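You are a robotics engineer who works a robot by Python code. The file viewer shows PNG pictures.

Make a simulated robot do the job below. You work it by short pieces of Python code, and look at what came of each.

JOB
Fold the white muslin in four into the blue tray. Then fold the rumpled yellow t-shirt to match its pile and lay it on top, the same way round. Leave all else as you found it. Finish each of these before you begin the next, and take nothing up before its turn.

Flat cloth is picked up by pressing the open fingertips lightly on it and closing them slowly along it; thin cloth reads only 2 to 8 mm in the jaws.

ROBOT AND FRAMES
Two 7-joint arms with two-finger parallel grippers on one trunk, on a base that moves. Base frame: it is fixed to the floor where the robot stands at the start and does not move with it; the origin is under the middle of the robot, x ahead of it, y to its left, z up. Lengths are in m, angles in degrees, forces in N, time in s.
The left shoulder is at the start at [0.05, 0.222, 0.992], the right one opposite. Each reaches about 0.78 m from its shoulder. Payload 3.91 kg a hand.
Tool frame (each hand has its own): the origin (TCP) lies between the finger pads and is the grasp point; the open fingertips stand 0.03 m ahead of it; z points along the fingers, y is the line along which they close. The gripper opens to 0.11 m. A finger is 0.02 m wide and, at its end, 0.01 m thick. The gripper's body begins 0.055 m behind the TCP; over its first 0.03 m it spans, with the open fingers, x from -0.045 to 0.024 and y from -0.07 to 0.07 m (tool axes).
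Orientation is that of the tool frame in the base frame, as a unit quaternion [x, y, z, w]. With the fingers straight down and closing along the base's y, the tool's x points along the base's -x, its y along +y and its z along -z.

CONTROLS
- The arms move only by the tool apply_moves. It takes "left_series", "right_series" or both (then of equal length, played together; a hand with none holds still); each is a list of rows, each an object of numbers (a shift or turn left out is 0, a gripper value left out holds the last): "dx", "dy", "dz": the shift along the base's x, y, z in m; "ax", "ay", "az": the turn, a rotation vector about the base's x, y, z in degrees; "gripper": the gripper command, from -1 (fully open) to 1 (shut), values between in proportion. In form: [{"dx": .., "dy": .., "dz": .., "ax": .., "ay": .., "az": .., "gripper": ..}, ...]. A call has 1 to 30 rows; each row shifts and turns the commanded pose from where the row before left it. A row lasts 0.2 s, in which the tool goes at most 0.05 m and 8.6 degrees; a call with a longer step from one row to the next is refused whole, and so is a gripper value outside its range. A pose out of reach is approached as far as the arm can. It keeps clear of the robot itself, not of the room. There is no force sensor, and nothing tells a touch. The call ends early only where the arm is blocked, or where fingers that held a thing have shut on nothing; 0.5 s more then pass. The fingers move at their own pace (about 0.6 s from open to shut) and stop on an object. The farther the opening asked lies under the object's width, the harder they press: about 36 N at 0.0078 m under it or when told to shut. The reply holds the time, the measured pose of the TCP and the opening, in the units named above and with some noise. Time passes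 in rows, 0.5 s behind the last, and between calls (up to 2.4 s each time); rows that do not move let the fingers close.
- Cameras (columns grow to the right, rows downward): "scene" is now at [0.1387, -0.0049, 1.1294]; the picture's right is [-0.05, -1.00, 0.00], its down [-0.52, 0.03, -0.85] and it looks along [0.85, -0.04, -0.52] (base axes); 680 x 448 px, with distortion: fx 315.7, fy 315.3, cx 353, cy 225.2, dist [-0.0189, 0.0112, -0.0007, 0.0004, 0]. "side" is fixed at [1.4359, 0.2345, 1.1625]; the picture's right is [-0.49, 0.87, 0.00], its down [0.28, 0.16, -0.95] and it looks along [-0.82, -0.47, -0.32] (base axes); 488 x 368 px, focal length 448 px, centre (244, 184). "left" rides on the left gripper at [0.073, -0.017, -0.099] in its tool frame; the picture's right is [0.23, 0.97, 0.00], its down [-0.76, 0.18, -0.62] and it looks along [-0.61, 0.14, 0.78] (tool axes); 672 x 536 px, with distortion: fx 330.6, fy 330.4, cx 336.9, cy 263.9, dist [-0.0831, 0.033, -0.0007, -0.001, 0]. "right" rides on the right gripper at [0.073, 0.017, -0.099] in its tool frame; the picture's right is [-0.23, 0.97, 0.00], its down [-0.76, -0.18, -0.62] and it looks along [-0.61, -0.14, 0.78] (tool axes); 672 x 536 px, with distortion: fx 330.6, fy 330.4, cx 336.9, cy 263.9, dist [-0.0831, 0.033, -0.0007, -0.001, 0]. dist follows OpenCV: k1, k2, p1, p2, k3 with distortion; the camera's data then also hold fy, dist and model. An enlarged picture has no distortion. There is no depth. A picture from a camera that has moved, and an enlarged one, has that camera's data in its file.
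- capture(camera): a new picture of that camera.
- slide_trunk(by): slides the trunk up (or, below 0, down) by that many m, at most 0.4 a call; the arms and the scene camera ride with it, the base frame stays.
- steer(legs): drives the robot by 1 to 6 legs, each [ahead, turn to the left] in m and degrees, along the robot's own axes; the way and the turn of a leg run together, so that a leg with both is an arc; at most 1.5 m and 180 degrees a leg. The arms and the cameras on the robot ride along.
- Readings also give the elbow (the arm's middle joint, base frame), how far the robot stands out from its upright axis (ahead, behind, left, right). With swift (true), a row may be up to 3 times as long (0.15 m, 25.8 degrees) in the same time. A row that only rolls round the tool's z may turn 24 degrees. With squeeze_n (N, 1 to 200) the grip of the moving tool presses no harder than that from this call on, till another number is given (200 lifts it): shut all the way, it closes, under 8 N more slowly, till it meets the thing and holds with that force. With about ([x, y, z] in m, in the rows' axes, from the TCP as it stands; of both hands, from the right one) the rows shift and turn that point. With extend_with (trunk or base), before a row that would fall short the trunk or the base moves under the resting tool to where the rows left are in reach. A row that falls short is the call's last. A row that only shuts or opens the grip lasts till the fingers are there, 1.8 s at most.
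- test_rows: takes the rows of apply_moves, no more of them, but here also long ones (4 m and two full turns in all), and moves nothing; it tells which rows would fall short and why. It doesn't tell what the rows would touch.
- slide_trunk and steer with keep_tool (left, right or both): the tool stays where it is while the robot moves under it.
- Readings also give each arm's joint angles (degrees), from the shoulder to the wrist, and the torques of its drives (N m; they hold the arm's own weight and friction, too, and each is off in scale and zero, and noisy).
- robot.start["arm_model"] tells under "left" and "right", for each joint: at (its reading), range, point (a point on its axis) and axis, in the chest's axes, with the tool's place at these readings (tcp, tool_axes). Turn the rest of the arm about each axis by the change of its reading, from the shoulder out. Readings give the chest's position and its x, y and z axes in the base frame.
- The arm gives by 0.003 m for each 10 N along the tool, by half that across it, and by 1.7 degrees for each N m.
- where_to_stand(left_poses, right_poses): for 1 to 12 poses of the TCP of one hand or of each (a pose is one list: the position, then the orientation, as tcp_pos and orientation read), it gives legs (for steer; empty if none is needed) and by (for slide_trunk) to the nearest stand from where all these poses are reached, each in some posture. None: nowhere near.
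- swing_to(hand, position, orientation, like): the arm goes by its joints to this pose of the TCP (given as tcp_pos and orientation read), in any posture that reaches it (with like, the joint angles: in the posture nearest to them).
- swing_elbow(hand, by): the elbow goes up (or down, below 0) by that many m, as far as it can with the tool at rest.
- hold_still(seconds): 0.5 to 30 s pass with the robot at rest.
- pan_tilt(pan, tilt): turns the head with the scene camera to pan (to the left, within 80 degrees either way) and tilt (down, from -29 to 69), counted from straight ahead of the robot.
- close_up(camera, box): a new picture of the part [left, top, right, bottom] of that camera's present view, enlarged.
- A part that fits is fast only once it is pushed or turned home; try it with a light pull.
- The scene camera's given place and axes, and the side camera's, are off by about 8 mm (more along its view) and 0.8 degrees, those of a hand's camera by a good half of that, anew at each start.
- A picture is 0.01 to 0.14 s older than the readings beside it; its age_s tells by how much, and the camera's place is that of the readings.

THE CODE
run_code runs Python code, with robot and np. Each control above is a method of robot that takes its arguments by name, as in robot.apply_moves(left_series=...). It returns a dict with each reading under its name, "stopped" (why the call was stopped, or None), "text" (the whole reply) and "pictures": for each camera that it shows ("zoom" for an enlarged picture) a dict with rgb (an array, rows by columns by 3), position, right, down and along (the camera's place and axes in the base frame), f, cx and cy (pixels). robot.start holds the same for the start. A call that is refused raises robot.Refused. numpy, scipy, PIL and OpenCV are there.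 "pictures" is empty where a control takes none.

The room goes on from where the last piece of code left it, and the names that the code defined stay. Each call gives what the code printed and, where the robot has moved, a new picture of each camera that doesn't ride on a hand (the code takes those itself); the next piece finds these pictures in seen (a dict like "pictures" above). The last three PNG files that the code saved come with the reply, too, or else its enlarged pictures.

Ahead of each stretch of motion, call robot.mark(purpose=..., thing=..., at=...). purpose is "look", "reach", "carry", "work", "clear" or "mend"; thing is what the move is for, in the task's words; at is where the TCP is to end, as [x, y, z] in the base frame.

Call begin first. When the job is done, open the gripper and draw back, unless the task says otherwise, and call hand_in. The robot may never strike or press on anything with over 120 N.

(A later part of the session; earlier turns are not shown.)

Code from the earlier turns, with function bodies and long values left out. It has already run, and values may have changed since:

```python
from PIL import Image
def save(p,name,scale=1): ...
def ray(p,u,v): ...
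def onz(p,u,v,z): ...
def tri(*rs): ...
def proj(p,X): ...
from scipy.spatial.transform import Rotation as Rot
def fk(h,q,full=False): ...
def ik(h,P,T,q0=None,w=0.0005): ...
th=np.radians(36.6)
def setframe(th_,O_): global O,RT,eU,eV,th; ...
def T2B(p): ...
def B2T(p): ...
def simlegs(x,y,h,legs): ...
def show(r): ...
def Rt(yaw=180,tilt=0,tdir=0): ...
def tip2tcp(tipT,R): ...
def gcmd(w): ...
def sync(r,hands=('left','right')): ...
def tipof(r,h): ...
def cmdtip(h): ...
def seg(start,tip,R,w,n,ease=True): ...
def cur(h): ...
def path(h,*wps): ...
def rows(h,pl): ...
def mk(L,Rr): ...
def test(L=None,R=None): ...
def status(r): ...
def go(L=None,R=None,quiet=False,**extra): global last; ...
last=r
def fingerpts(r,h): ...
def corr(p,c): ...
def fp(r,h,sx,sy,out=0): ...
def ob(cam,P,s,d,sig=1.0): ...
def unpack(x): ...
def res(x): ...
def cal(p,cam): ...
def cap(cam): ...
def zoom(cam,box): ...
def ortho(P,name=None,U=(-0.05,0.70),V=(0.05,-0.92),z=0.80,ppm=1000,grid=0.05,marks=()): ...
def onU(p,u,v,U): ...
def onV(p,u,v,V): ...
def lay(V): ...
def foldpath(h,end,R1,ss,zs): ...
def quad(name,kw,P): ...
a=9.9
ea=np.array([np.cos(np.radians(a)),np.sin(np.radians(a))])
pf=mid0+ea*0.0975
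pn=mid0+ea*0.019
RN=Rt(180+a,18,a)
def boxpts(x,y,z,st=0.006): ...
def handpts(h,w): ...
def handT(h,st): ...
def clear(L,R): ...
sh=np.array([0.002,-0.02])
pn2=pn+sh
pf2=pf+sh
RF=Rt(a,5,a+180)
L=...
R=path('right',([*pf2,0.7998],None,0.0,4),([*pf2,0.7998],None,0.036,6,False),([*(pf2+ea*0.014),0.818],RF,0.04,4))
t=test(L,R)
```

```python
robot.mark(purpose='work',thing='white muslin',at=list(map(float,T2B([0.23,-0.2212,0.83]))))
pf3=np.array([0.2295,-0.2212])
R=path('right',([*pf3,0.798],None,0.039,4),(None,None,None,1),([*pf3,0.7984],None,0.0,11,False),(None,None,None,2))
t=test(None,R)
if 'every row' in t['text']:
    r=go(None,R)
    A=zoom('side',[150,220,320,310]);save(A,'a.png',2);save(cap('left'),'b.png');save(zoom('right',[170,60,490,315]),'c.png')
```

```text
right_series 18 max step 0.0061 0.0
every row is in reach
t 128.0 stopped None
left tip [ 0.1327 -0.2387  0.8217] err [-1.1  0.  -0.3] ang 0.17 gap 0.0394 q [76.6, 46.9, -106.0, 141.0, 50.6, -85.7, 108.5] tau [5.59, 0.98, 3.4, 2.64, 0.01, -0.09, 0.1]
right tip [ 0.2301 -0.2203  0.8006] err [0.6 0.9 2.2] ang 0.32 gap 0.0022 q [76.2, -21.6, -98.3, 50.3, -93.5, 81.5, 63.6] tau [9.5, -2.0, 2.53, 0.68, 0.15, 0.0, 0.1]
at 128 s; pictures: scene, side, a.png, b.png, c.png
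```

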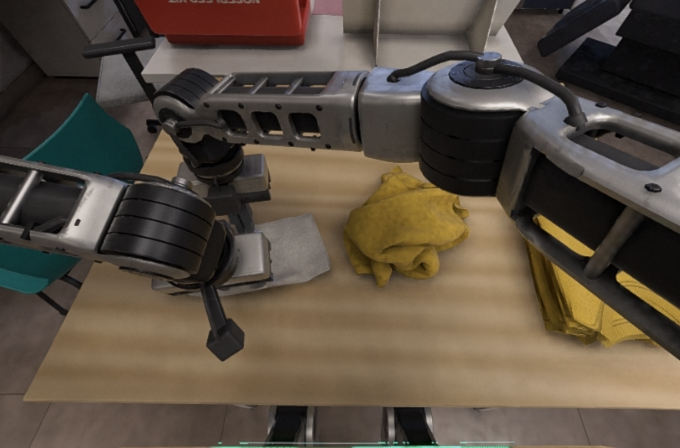

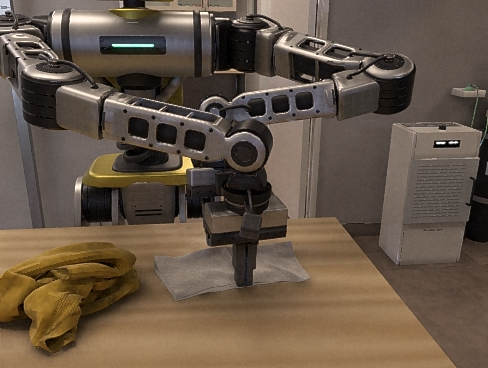

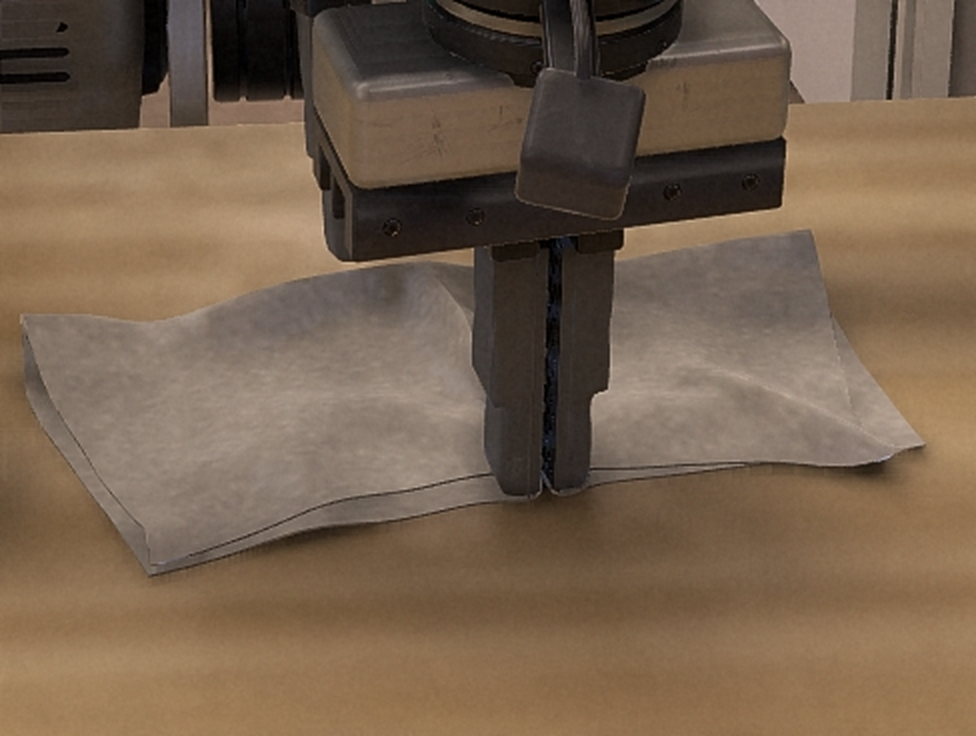

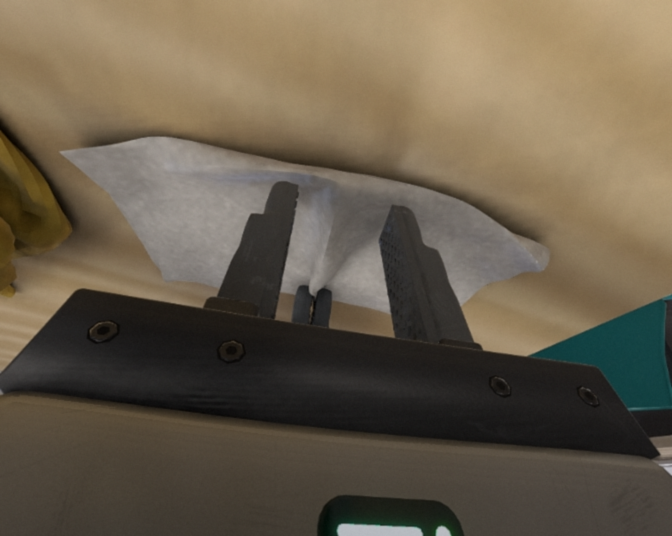

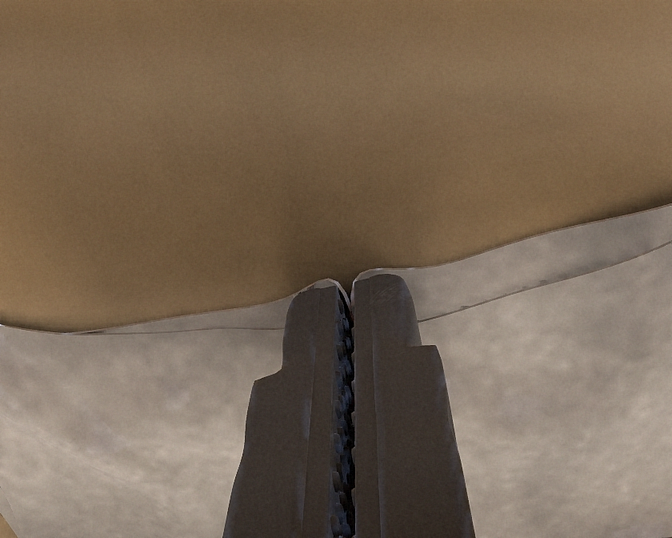

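```python
B=cap('left');Zs=zoom('scene',[120,190,350,330])
kw=dict(U=(0.07,0.29),V=(-0.08,-0.40),ppm=2000,z=0.805)
Image.fromarray(np.hstack([ortho(Zs,None,**kw),ortho(B,None,**kw)])).save('a.png')
save(zoom('left',[230,130,450,305]),'b.png',1.4)
```

```text
at 128 s; pictures: a.png, b.png
```

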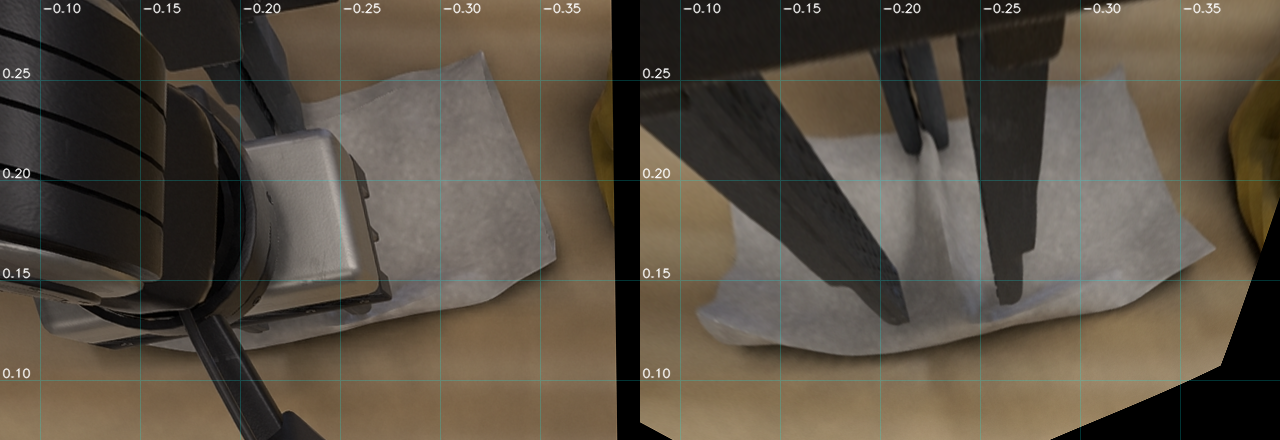

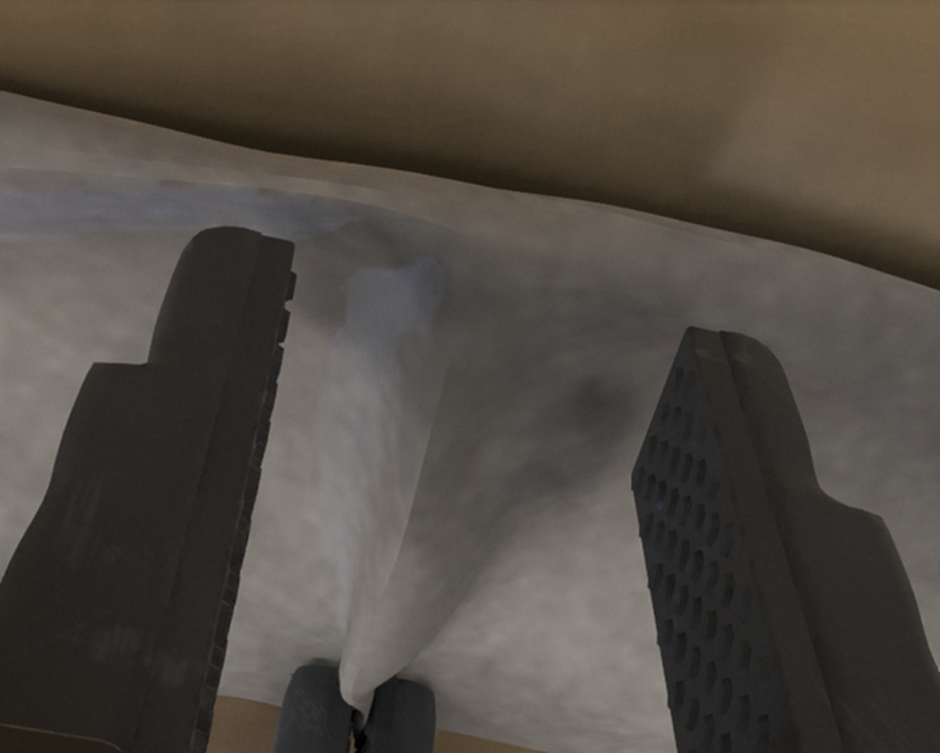

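```python
pn3=np.array([0.1312,-0.236]);RN=Rt(192,8,12)
L=path('left',([*pn3,0.812],RN,0.04,3),([*pn3,0.7998],RN,0.04,3),(None,None,None,1),([*pn3,0.8003],None,0.0,11,False),(None,None,None,2))
print(clear(L,None));t=test(L,None)
if 'every row' in t['text']:
    r=go(L,None)
    A=zoom('side',[150,220,320,310]);save(A,'a.png',2);save(cap('left'),'b.png');save(zoom('left',[280,120,420,230]),'c.png')
```

```text
[36 33 30 30 29 29 29 29 29 29 29 29 29 29 29 29 29 29 29 29]
left_series 20 max step 0.0051 2.65
every row is in reach
t 138.8 stopped None
left tip [ 0.1304 -0.237   0.8024] err [-0.8 -1.   2.1] ang 0.44 gap 0.0026 q [74.5, 47.8, -105.2, 136.4, 55.0, -81.7, 104.9] tau [4.54, 1.5, 2.43, 1.34, 0.33, 0.06, 0.14]
right tip [ 0.23   -0.2203  0.8006] err [0.5 0.9 2.2] ang 0.32 gap 0.0022 q [76.2, -21.6, -98.3, 50.3, -93.5, 81.5, 63.6] tau [9.62, -2.24, 2.57, 0.65, 0.14, 0.05, 0.12]
at 139 s; pictures: scene, side, a.png, b.png, c.png
```

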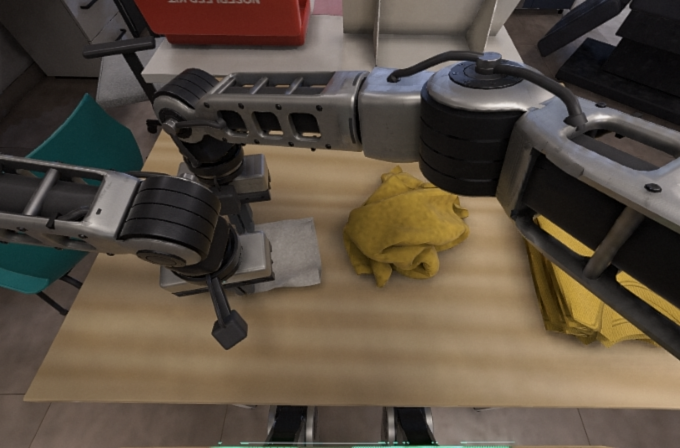

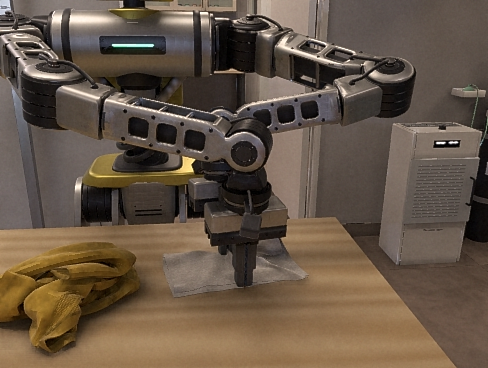

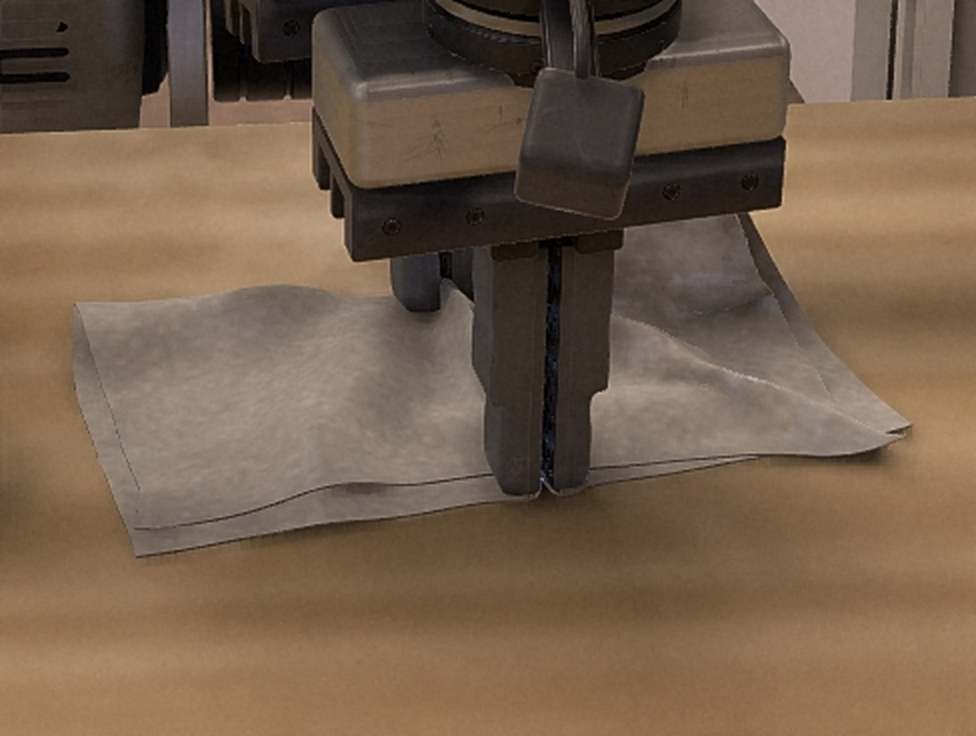

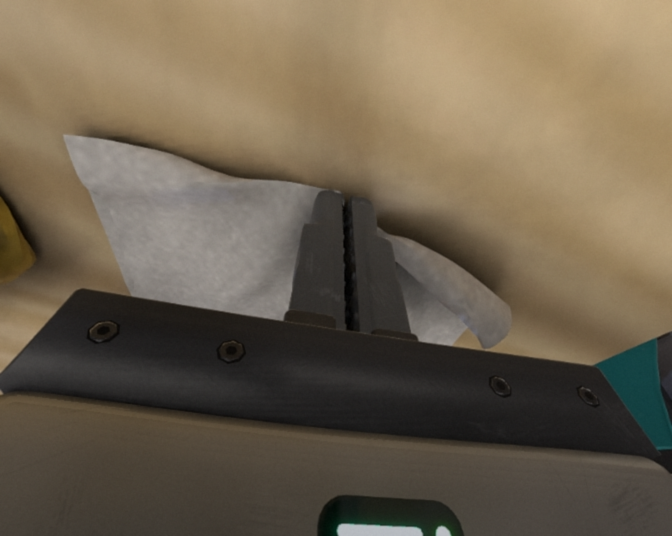

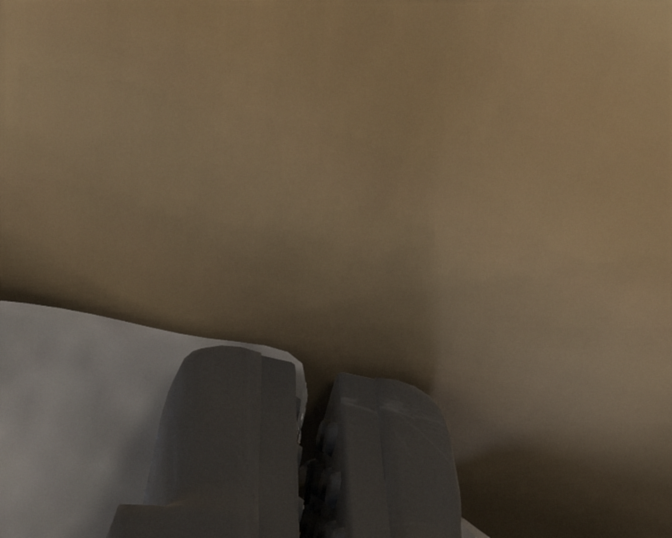

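```python
def pair(c,psi,tilt,spL,spR,sep,w=0.0):
    e=np.array([np.cos(np.radians(psi)),np.sin(np.radians(psi)),0])
    f=np.array([-e[1],e[0],0])
    Rf=RT@Rot.from_rotvec(np.cross([0,0,-1],f)*np.radians(tilt)).as_matrix()@RT.T
    c=np.array(c,float)
    return (c-e*sep/2,Rf@Rt(psi+180,spL,psi),w),(c+e*sep/2,Rf@Rt(psi,spR,psi+180),w)
def pairpath(st,*wps):
    L=[];R=[];st=np.array(st,float)
    for wp in wps:
        tg=np.array(wp[0],float);n=wp[1];ease=wp[2] if len(wp)>2 else True
        for i in range(1,n+1):
            s=i/n
            if ease: s=0.5*s+0.5*(1-np.cos(np.pi*s))/2
            v=st+(tg-st)*s
            l,r_=pair(v[:3],*v[3:]);L.append(l);R.append(r_)
        st=tg
    return L,R,st
PS=[0.1802,-0.2286,0.801,9,0,8,5,0.0995,0]
L,R,PS1=pairpath(PS,([0.19,-0.24,0.85,5,0,7,5,0.099,0],7))
print(clear(L,R));t=test(L,R)
if 'every row' in t['text']:
    robot.mark(purpose='work',thing='white muslin',at=list(map(float,T2B([0.24,-0.24,0.88]))))
    r=go(L,R);PS=PS1
    A=zoom('side',[150,200,320,310]);save(A,'a.png',2);save(cap('left'),'b.png');save(cap('right'),'c.png')
```

```text
[29 29 29 28 28 28 27]
left_series 7 max step 0.0093 3.39
right_series 7 max step 0.0095 1.28
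every row is in reach
t 140.6 stopped None
left tip [ 0.1403 -0.2449  0.8494] err [-0.4 -0.6 -0.6] ang 0.1 gap 0.0022 q [82.4, 47.5, -100.8, 137.6, 67.4, -83.6, 96.9] tau [6.19, 0.13, 3.68, 1.2, 0.21, -0.1, 0.08]
right tip [ 0.2394 -0.2353  0.8493] err [ 0.1  0.4 -0.7] ang 0.31 gap 0.0022 q [81.8, -16.8, -94.4, 57.4, -90.6, 85.7, 69.8] tau [12.55, -1.88, 4.8, 0.11, 0.05, 0.04, 0.13]
at 141 s; pictures: scene, side, a.png, b.png, c.png
```

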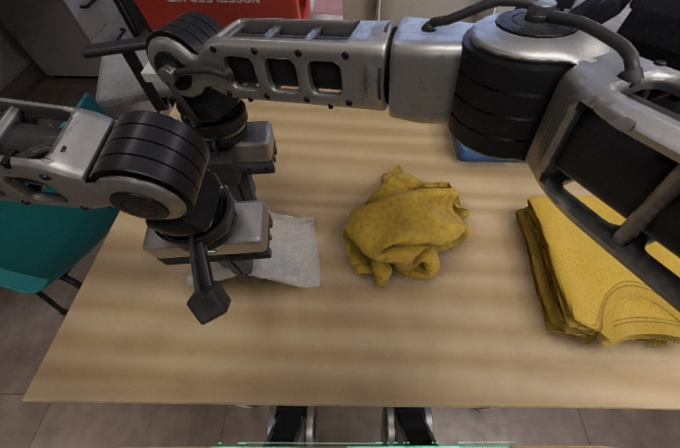

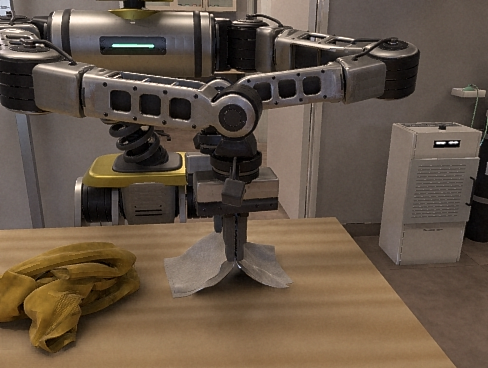

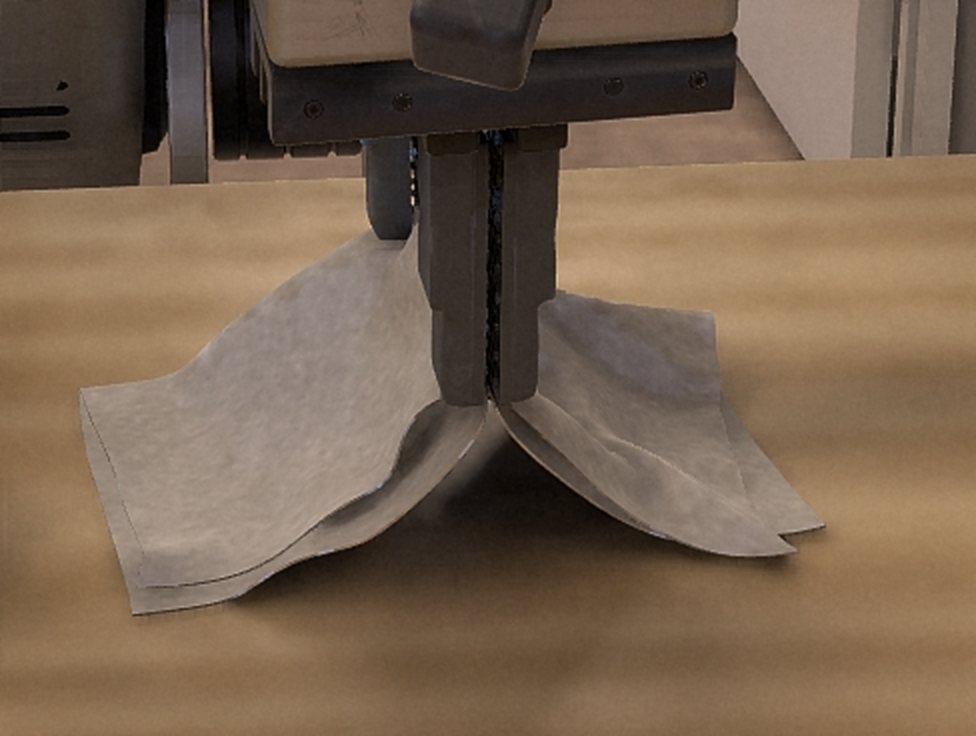

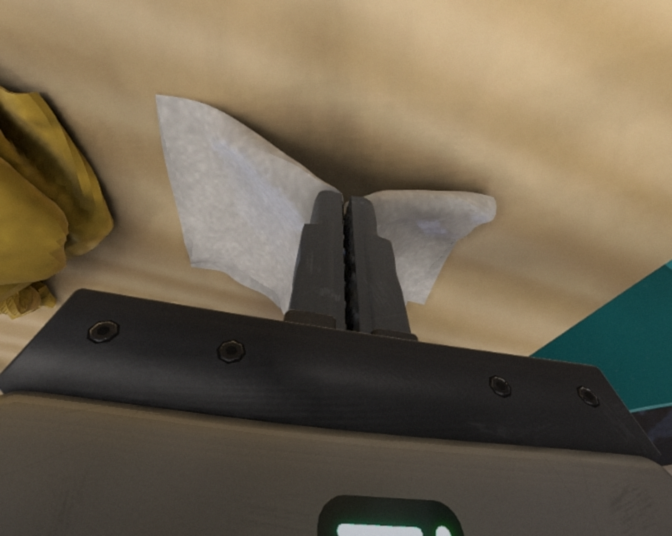

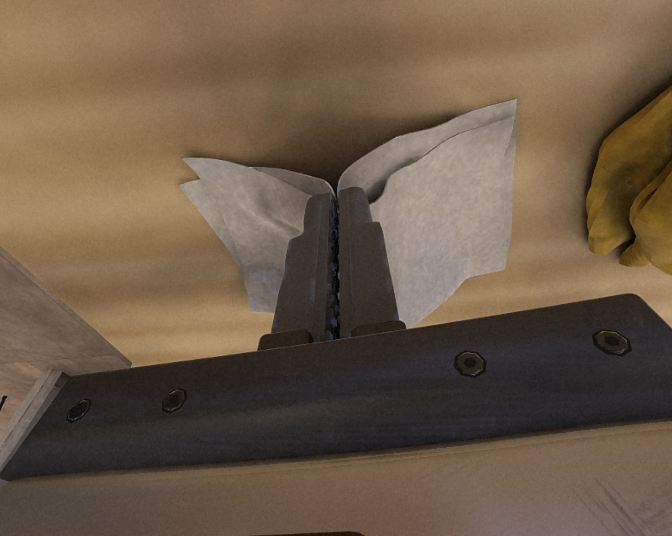

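```python
robot.mark(purpose='carry',thing='white muslin',at=list(map(float,T2B([0.43,-0.735,0.84]))))
L,R,PS1=pairpath(PS,([0.205,-0.245,0.935,0,0,7,5,0.099,0],7),([0.30,-0.37,1.01,-90,8,7,7,0.099,0],15))
print(clear(L,R));t=test(L,R)
if 'every row' in t['text']:
    r=go(L,R);PS=PS1
    A=zoom('side',[40,90,240,290]);save(A,'a.png',2);save(zoom('scene',[230,30,430,230]),'b.png',1.4)
```

```text
[27 27 27 27 27 27 27 27 28 28 28 28 28 29 29 29 29 30 30 30 30 30]
left_series 22 max step 0.0159 7.73
right_series 22 max step 0.0178 7.72
every row is in reach
t 145.6 stopped None
left tip [ 0.2996 -0.3208  1.0093] err [-0.4 -0.3 -0.7] ang 0.18 gap 0.0022 q [97.9, 30.4, -84.4, 99.6, 93.3, -88.8, -21.3] tau [8.61, 0.57, 4.74, -0.64, 0.01, 0.26, 0.13]
right tip [ 0.2999 -0.4192  1.0099] err [-0.1  0.3 -0.1] ang 0.11 gap 0.0019 q [97.8, 23.8, -84.2, 96.0, -87.5, 89.1, 162.9] tau [12.47, 0.03, 5.51, -0.87, -0.23, -0.24, 0.08]
at 146 s; pictures: scene, side, a.png, b.png
```

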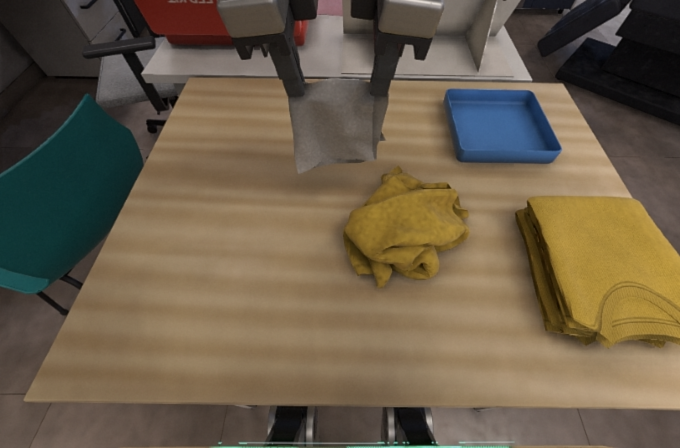

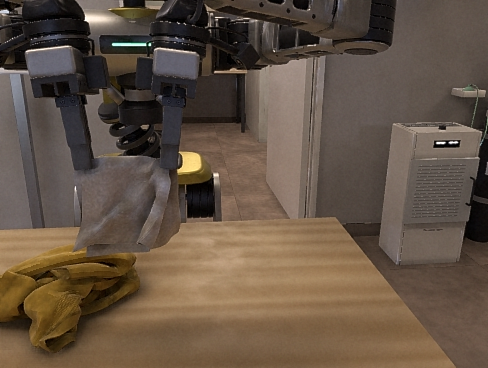

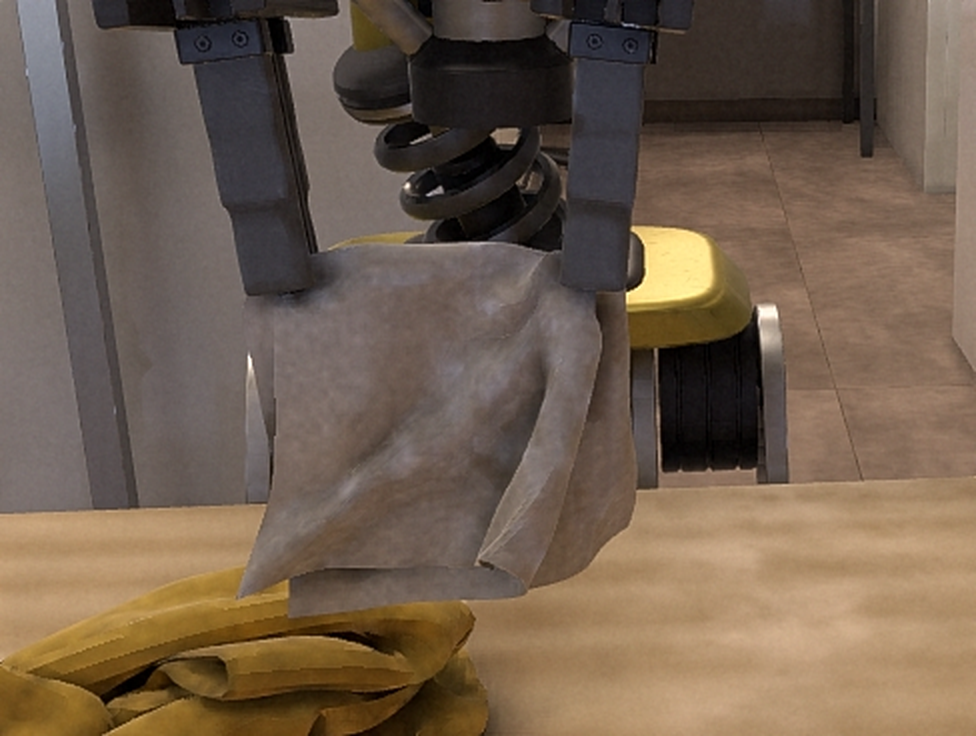

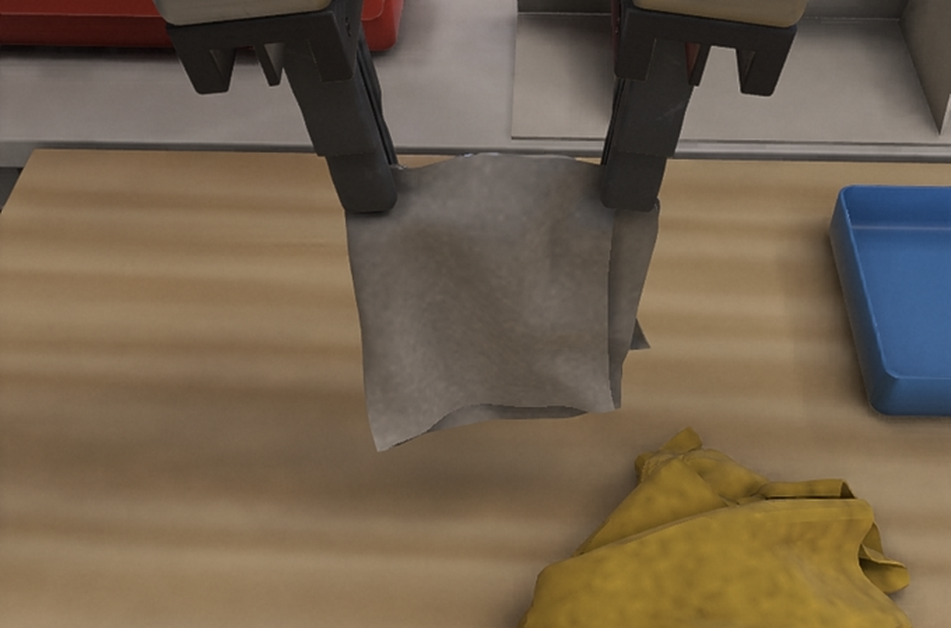

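```python
def reach(h,st,base,q0=None,zc=1.142):
    U0,V0,ps=base;c=T2B([U0,V0,zc]);Rb=Rot.from_euler('z',th+np.radians(ps)).as_matrix()
    P=Rb.T@(tip2tcp(st[0],st[1])-c);T=Rb.T@st[1]
    return ik(h,P,T,last[h+'_joint angles'] if q0 is None else q0)
for V0 in (-0.50,-0.54,-0.58):
  for ps in (0,-6):
    for c,tl in (([0.555,-0.68,0.915],42),([0.555,-0.68,0.915],52),([0.44,-0.68,0.82],28)):
        l,r_=pair(c,-90,tl,7,7,0.099)
        ql,e1,e2=reach('left',l,(-0.165,V0,ps));qr,e3,e4=reach('right',r_,(-0.165,V0,ps))
        print(V0,ps,c[0],tl,'L',ql.round(),round(e1,3),round(e2,1),'R',qr.round(),round(e3,3),round(e4,1))
print(last['robot x, y, heading'],B2T([*last['robot x, y, heading'][:2],0]),last['chest position'])
```

```text
-0.5 0 0.555 42 L [ 81. -21. -90.  19.  56. -38. -40.] 0.016 9.9 R [  84.   33.  -92.   59. -108.   43.  122.] 0.0 0.0
-0.5 0 0.555 52 L [ 78. -21. -90.  21.  40. -37. -29.] 0.009 5.7 R [  82.   37.  -94.   68. -126.   33.  139.] 0.0 0.0
-0.5 0 0.44 28 L [ 76. -18. -95.  33.  62. -57. -31.] 0.0 0.0 R [  78.   44.  -96.   81. -112.   49.  134.] 0.0 0.0
-0.5 -6 0.555 42 L [ 82. -21. -90.  10.  61. -44. -44.] 0.004 3.0 R [  84.   21.  -91.   48. -103.   42.  114.] 0.0 0.0
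-0.5 -6 0.555 52 L [  82.  -15. -100.   26.   49.  -44.  -23.] 0.0 0.0 R [  82.   26.  -95.   59. -120.   32.  131.] 0.0 0.0
-0.5 -6 0.44 28 L [  80.   -6. -101.   48.   64.  -58.  -20.] 0.0 0.0 R [  78.   33.  -96.   73. -109.   49.  129.] 0.0 0.0
-0.54 0 0.555 42 L [ 82. -21. -90.  14.  61. -42. -46.] 0.006 4.0 R [  85.   29.  -94.   60. -111.   44.  129.] 0.0 0.0
-0.54 0 0.555 52 L [ 80. -18. -93.  23.  46. -42. -30.] 0.0 0.0 R [  82.   33.  -95.   69. -131.   36.  145.] 0.0 0.0
-0.54 0 0.44 28 L [  79.   -8. -101.   48.   65.  -56.  -24.] 0.0 0.0 R [  78.   39.  -97.   81. -115.   51.  140.] 0.0 0.0
-0.54 -6 0.555 42 L [ 84.  -9. -93.  29.  60. -50. -37.] 0.0 0.0 R [  84.   17.  -92.   48. -107.   43.  120.] 0.0 0.0
-0.54 -6 0.555 52 L [  84.   -3. -102.   43.   45.  -47.  -16.] 0.0 0.0 R [  80.   22.  -91.   59. -127.   36.  136.] 0.0 0.0
-0.54 -6 0.44 28 L [  80.    3. -101.   59.   61.  -59.  -17.] 0.0 0.0 R [  77.   29.  -94.   73. -113.   51.  135.] 0.0 0.0
-0.58 0 0.555 42 L [ 83. -14. -91.  22.  63. -47. -46.] 0.0 0.0 R [  84.   24.  -91.   59. -116.   46.  133.] 0.0 0.0
-0.58 0 0.555 52 L [ 82.  -6. -96.  41.  44. -44. -24.] 0.0 0.0 R [  83.   28.  -96.   68. -134.   39.  150.] 0.0 0.0
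-0.58 0 0.44 28 L [  80.    1. -100.   58.   63.  -57.  -23.] 0.0 0.0 R [  77.   34.  -94.   81. -118.   54.  145.] 0.0 0.0
-0.58 -6 0.555 42 L [ 83.   2. -90.  43.  55. -53. -33.] 0.0 0.0 R [  83.   12.  -90.   47. -112.   45.  125.] 0.0 0.0
-0.58 -6 0.555 52 L [ 81.   6. -93.  54.  38. -50. -18.] 0.0 0.0 R [  81.   17.  -93.   58. -130.   37.  142.] 0.0 0.0
-0.58 -6 0.44 28 L [ 80.  10. -99.  68.  59. -59. -17.] 0.0 0.0 R [  79.   24.  -97.   73. -114.   52.  140.] 0.0 0.0
[0.6987, -0.4321, 37.0] [-0.1633 -0.3921  0.    ] [0.7018, -0.4303, 1.1429]
at 146 s; pictures: none, as the robot has not moved
```

```python
def simT(b,legs):
    x,y,h=b[0],b[1],np.radians(b[2]);o=[]
    for a_,t in legs:
        t=np.radians(t)
        for i in range(50):
            x+=a_/50*np.cos(h+t/100);y+=a_/50*np.sin(h+t/100);h+=t/50
        o.append((round(x,3),round(y,3),round(np.degrees(h),1)))
    return o
def baseT(r): 
    b=r['robot x, y, heading'];p=B2T([b[0],b[1],0]);return np.array([p[0],p[1],b[2]-np.degrees(th)])
b0=baseT(last);print(b0)
legs=[[-0.25,38],[0.02,-76],[0.228,33]]
print(simT(b0,legs))
```

```text
[-0.1633 -0.3921  0.4   ]
[(np.float64(-0.395), np.float64(-0.474), np.float64(38.4)), (np.float64(-0.376), np.float64(-0.473), np.float64(-37.6)), (np.float64(-0.166), np.float64(-0.554), np.float64(-4.6))]
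at 146 s; pictures: none, as the robot has not moved
```

```python
legs=[[-0.25,41],[0.02,-82],[0.222,36]]
print(simT(b0,legs))
def ride(r_old,r_new):
    """carry the commanded poses along with the base"""
    sync(r_new)
robot.mark(purpose='carry',thing='white muslin',at=list(map(float,T2B([0.43,-0.735,0.84]))))
r=robot.steer(legs=legs);last=r;sync(r);status(r);print(baseT(r),r['chest position'])
```

```text
[(np.float64(-0.392), np.float64(-0.479), np.float64(41.4)), (np.float64(-0.374), np.float64(-0.479), np.float64(-40.6)), (np.float64(-0.172), np.float64(-0.563), np.float64(-4.6))]
t 154.0 stopped None
left tip [ 0.3018 -0.5113  1.0088] err [0. 0. 0.] ang 0.0 gap 0.0022 q [97.7, 30.3, -84.3, 99.6, 93.1, -88.9, -21.1] tau [8.92, -0.16, 5.37, -0.57, 0.01, 0.19, 0.18]
right tip [ 0.2968 -0.6095  1.009 ] err [0. 0. 0.] ang 0.0 gap 0.0019 q [97.7, 23.9, -84.2, 96.0, -87.6, 89.1, 162.7] tau [12.87, 0.3, 5.79, -0.48, -0.17, -0.22, 0.05]
[-0.163  -0.5598 -2.7   ] [0.799, -0.5631, 1.1429]
at 154 s; pictures: scene, side
```

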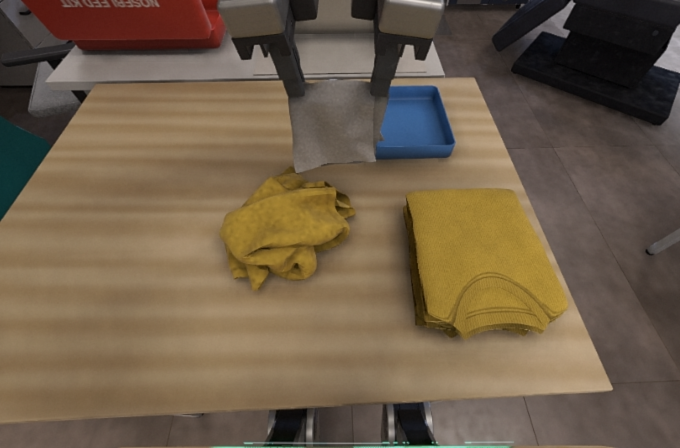

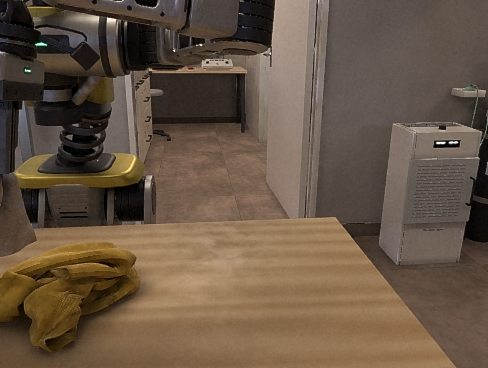

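```python
SC5=cal(seen['scene'],'scene')
ZP2=zoom('scene',[385,175,585,350]);save(ZP2,'a.png',1.6)
ZS2=zoom('scene',[205,160,370,300]);save(ZS2,'b.png',1.6)
ortho(SC5,'c.png',U=(-0.05,0.7),V=(-0.1,-0.95),z=0.8,ppm=1100)
PS=[0.2993,-0.5604,1.009,-92.9,8,7,7,0.099,0]
L,R,PS1=pairpath(PS,([0.53,-0.683,0.95,-90,46,7,7,0.099,0],12))
L2,R2,_=pairpath(PS1,([0.55,-0.683,0.92,-90,48,7,7,0.099,0],3),([0.435,-0.683,0.82,-90,32,7,7,0.099,0],10))
print(clear(L+L2,R+R2));t=test(L+L2,R+R2)
```

```text
[30 30 30 30 30 30 30 30 30 30 30 30 30 30 30 30 30 30 30 30 30 30 30 30
 30]
left_series 25 max step 0.027 4.05
right_series 25 max step 0.0274 4.05
every row is in reach
at 155 s; pictures: scene, side, a.png, b.png, c.png
```

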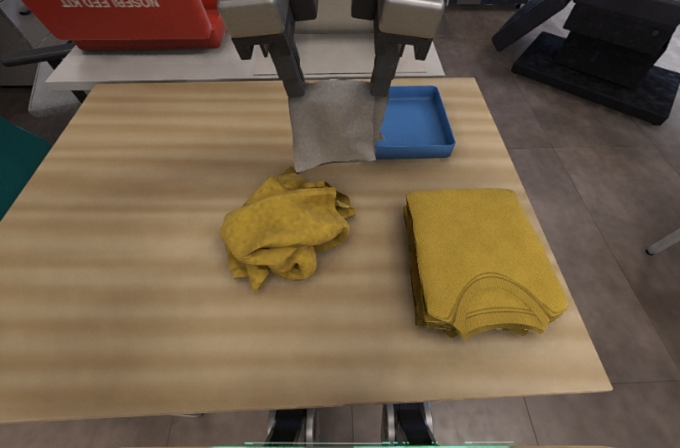

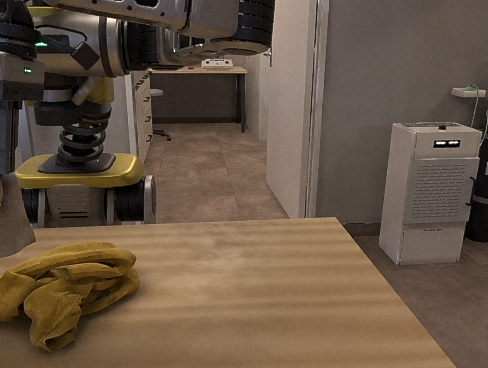

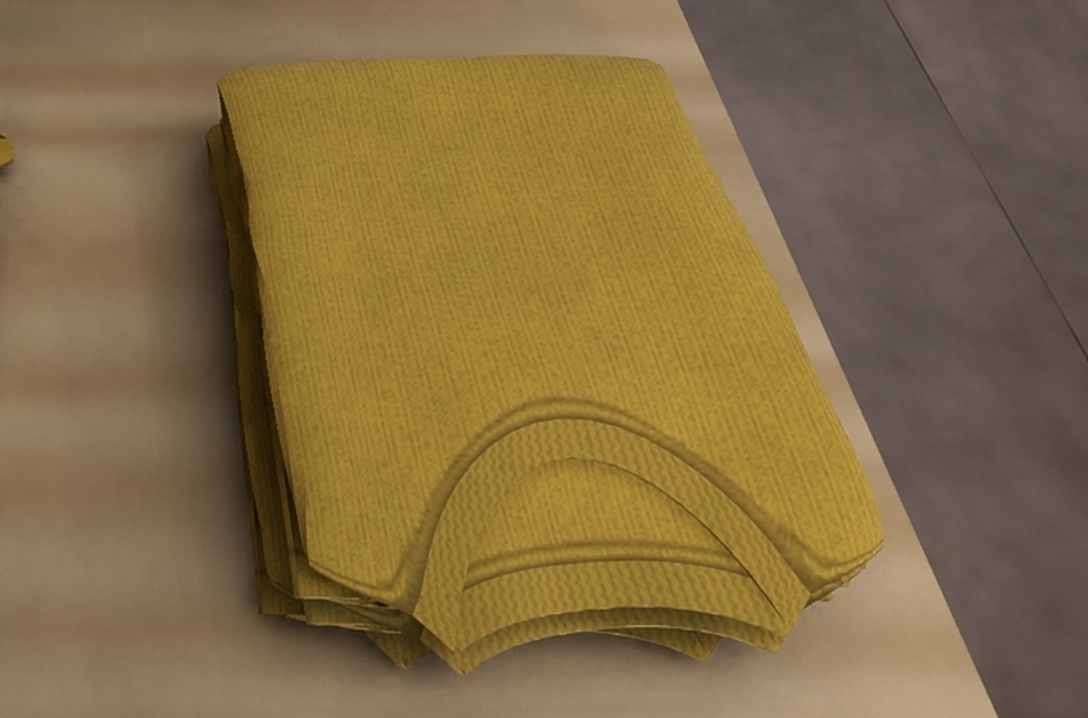

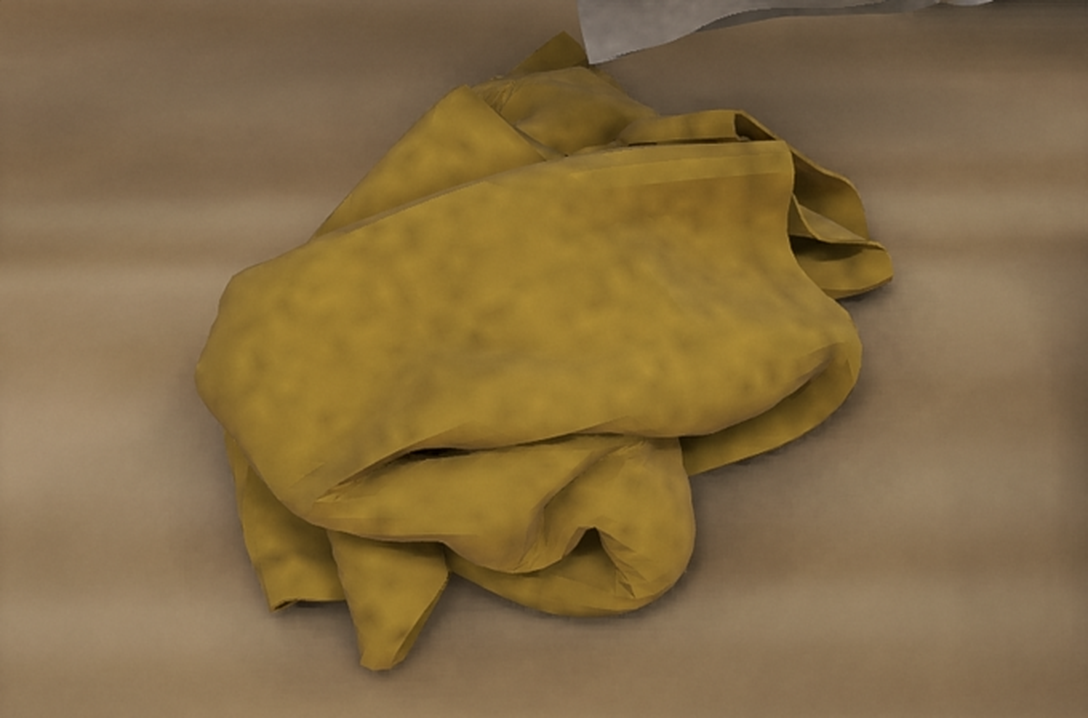

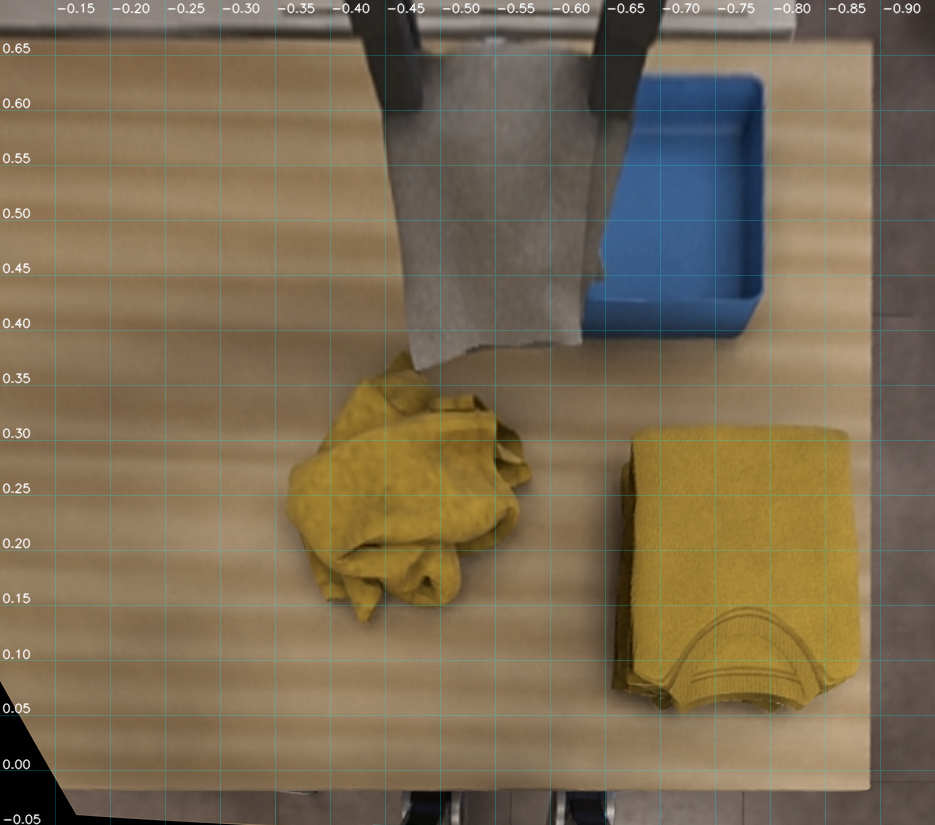

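```python
L,R,PS1=pairpath(PS,([0.46,-0.66,0.975,-90,36,7,7,0.099,0],8),([0.535,-0.683,0.935,-90,46,7,7,0.099,0],6))
t=test(L,R)
if 'every row' in t['text']:
    r=go(L,R);PS=PS1
    Zs=zoom('scene',[320,30,480,170]);save(Zs,'a.png',1.4);B=cap('left');C=cap('right');save(B,'b.png');save(C,'c.png')
```

```text
left_series 14 max step 0.0285 4.45
right_series 14 max step 0.0292 4.45
every row is in reach
t 158.7 stopped None
left tip [ 0.5355 -0.6332  0.9349] err [ 0.5  0.3 -0.1] ang 0.18 gap 0.0022 q [86.3, -3.3, -96.4, 47.5, 52.6, -53.0, -23.7] tau [10.97, 0.15, 3.93, -0.11, -0.44, 0.37, 0.13]
right tip [ 0.5353 -0.732   0.9343] err [ 0.3  0.5 -0.7] ang 0.35 gap 0.0019 q [83.8, 29.2, -90.6, 70.0, -122.9, 45.8, 138.2] tau [16.19, 0.57, 5.75, 0.48, -0.47, -0.5, 0.14]
at 160 s; pictures: scene, side, a.png, b.png, c.png
```

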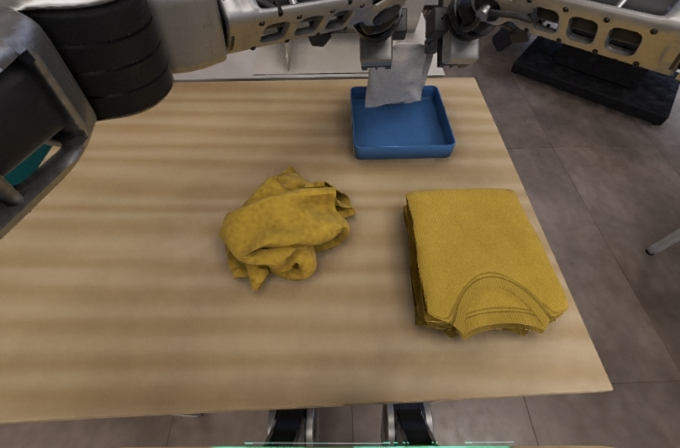

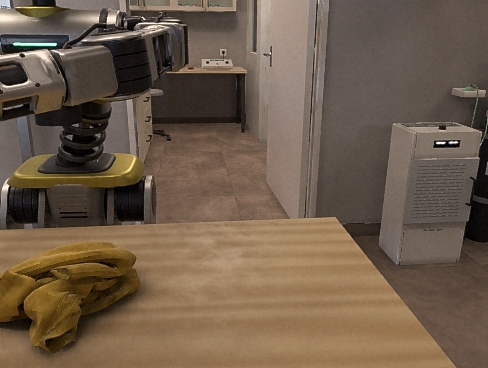

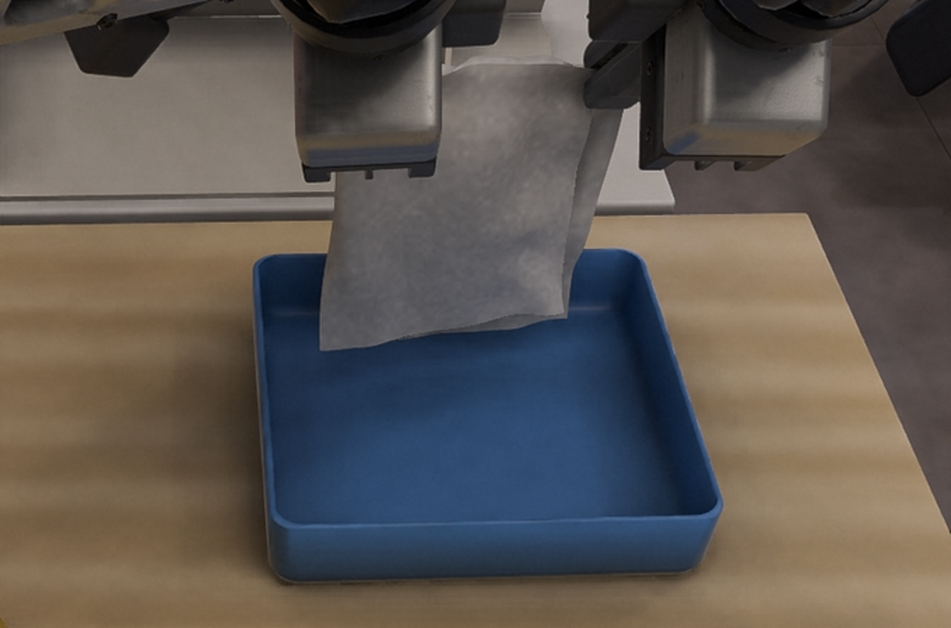

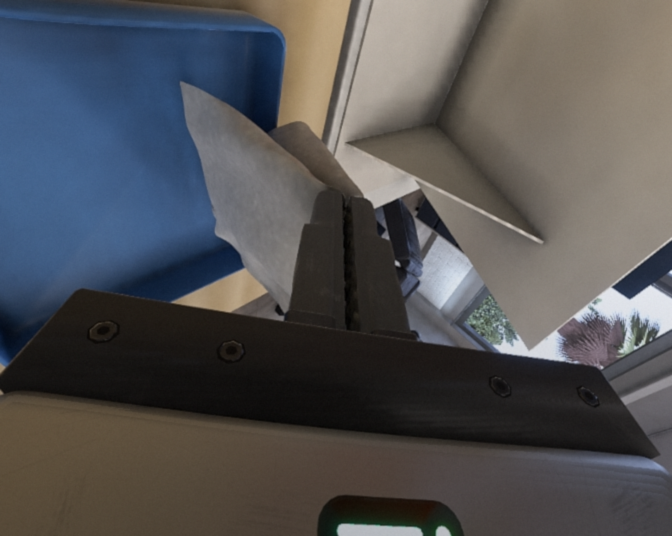

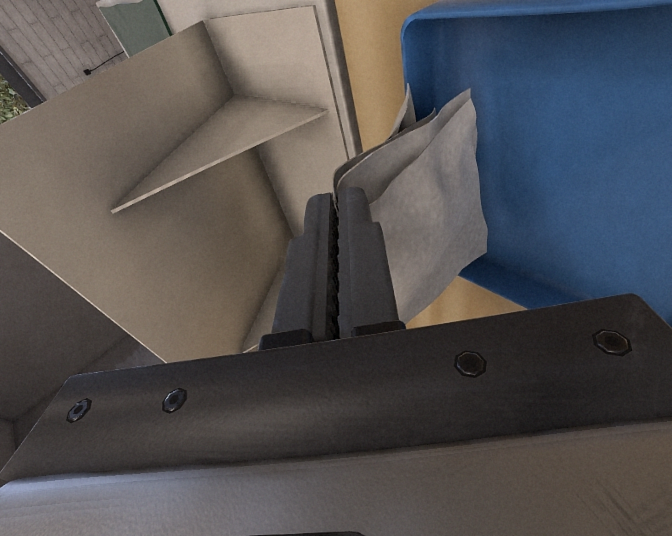

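```python
for n,rs in dict(nearL=[ray(Zs,321/1.4,349/1.4),ray(B,181,82),ray(C,487,253)],nearR=[ray(Zs,566/1.4,318/1.4),ray(C,471,89),ray(B,216,236)]).items():
    x,e=tri(*rs);print(n,B2T(x),np.round(e,4))
for uv in [(408,83),(436,108)]: print(onV(C,*uv,-0.735))
print(onV(B,300,122,-0.65))
for uv in [(272,524),(724,512),(642,249),(253,256)]: print(B2T(onz(Zs,uv[0]/1.4,uv[1]/1.4,0.832)))
```

```text
nearL [ 0.5198 -0.618   0.821 ] [0.0019 0.0002 0.0019]
nearR [ 0.5399 -0.7382  0.8202] [0.0027 0.0018 0.0017]
[ 0.5923 -0.735   0.8076]
[ 0.5513 -0.735   0.8375]
[ 0.6063 -0.65    0.8241]
[ 0.3936 -0.5878  0.832 ]
[ 0.3939 -0.7766  0.832 ]
[ 0.5804 -0.7788  0.832 ]
[ 0.5807 -0.5879  0.832 ]
at 160 s; pictures: none, as the robot has not moved
```

```python
wps=[(0.535,0.926,46),(0.532,0.917,46),(0.518,0.909,45),(0.503,0.897,43),(0.489,0.882,40),(0.475,0.866,37),(0.462,0.85,34),(0.451,0.835,31),(0.442,0.823,28),(0.437,0.816,26),(0.435,0.813,25)]
L,R,PS1=pairpath(PS,*[([u,-0.686,z,-90,tl,7,7,0.099,0],1) for u,z,tl in wps])
t=test(L,R)
if 'every row' in t['text']:
    r=go(L,R);PS=PS1
    Zs=zoom('scene',[320,50,480,170]);save(Zs,'a.png',1.4);B=cap('left');C=cap('right');save(B,'b.png');save(C,'c.png')
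```

```text
left_series 11 max step 0.0197 3.0
right_series 11 max step 0.0197 3.0
every row is in reach
t 162.3 stopped None
left tip [ 0.4354 -0.636   0.8133] err [0.4 0.5 0.3] ang 0.14 gap 0.0022 q [77.0, -0.6, -96.1, 55.8, 61.7, -60.3, -23.4] tau [9.92, -1.17, 4.11, 0.14, 0.04, 0.02, 0.02]
right tip [ 0.4348 -0.7349  0.8133] err [-0.2  0.6  0.3] ang 0.21 gap 0.0019 q [76.7, 32.9, -94.1, 77.1, -112.6, 54.1, 137.4] tau [14.82, 0.0, 5.56, 0.5, -0.23, -0.26, 0.09]
at 162 s; pictures: scene, side, a.png, b.png, c.png
```

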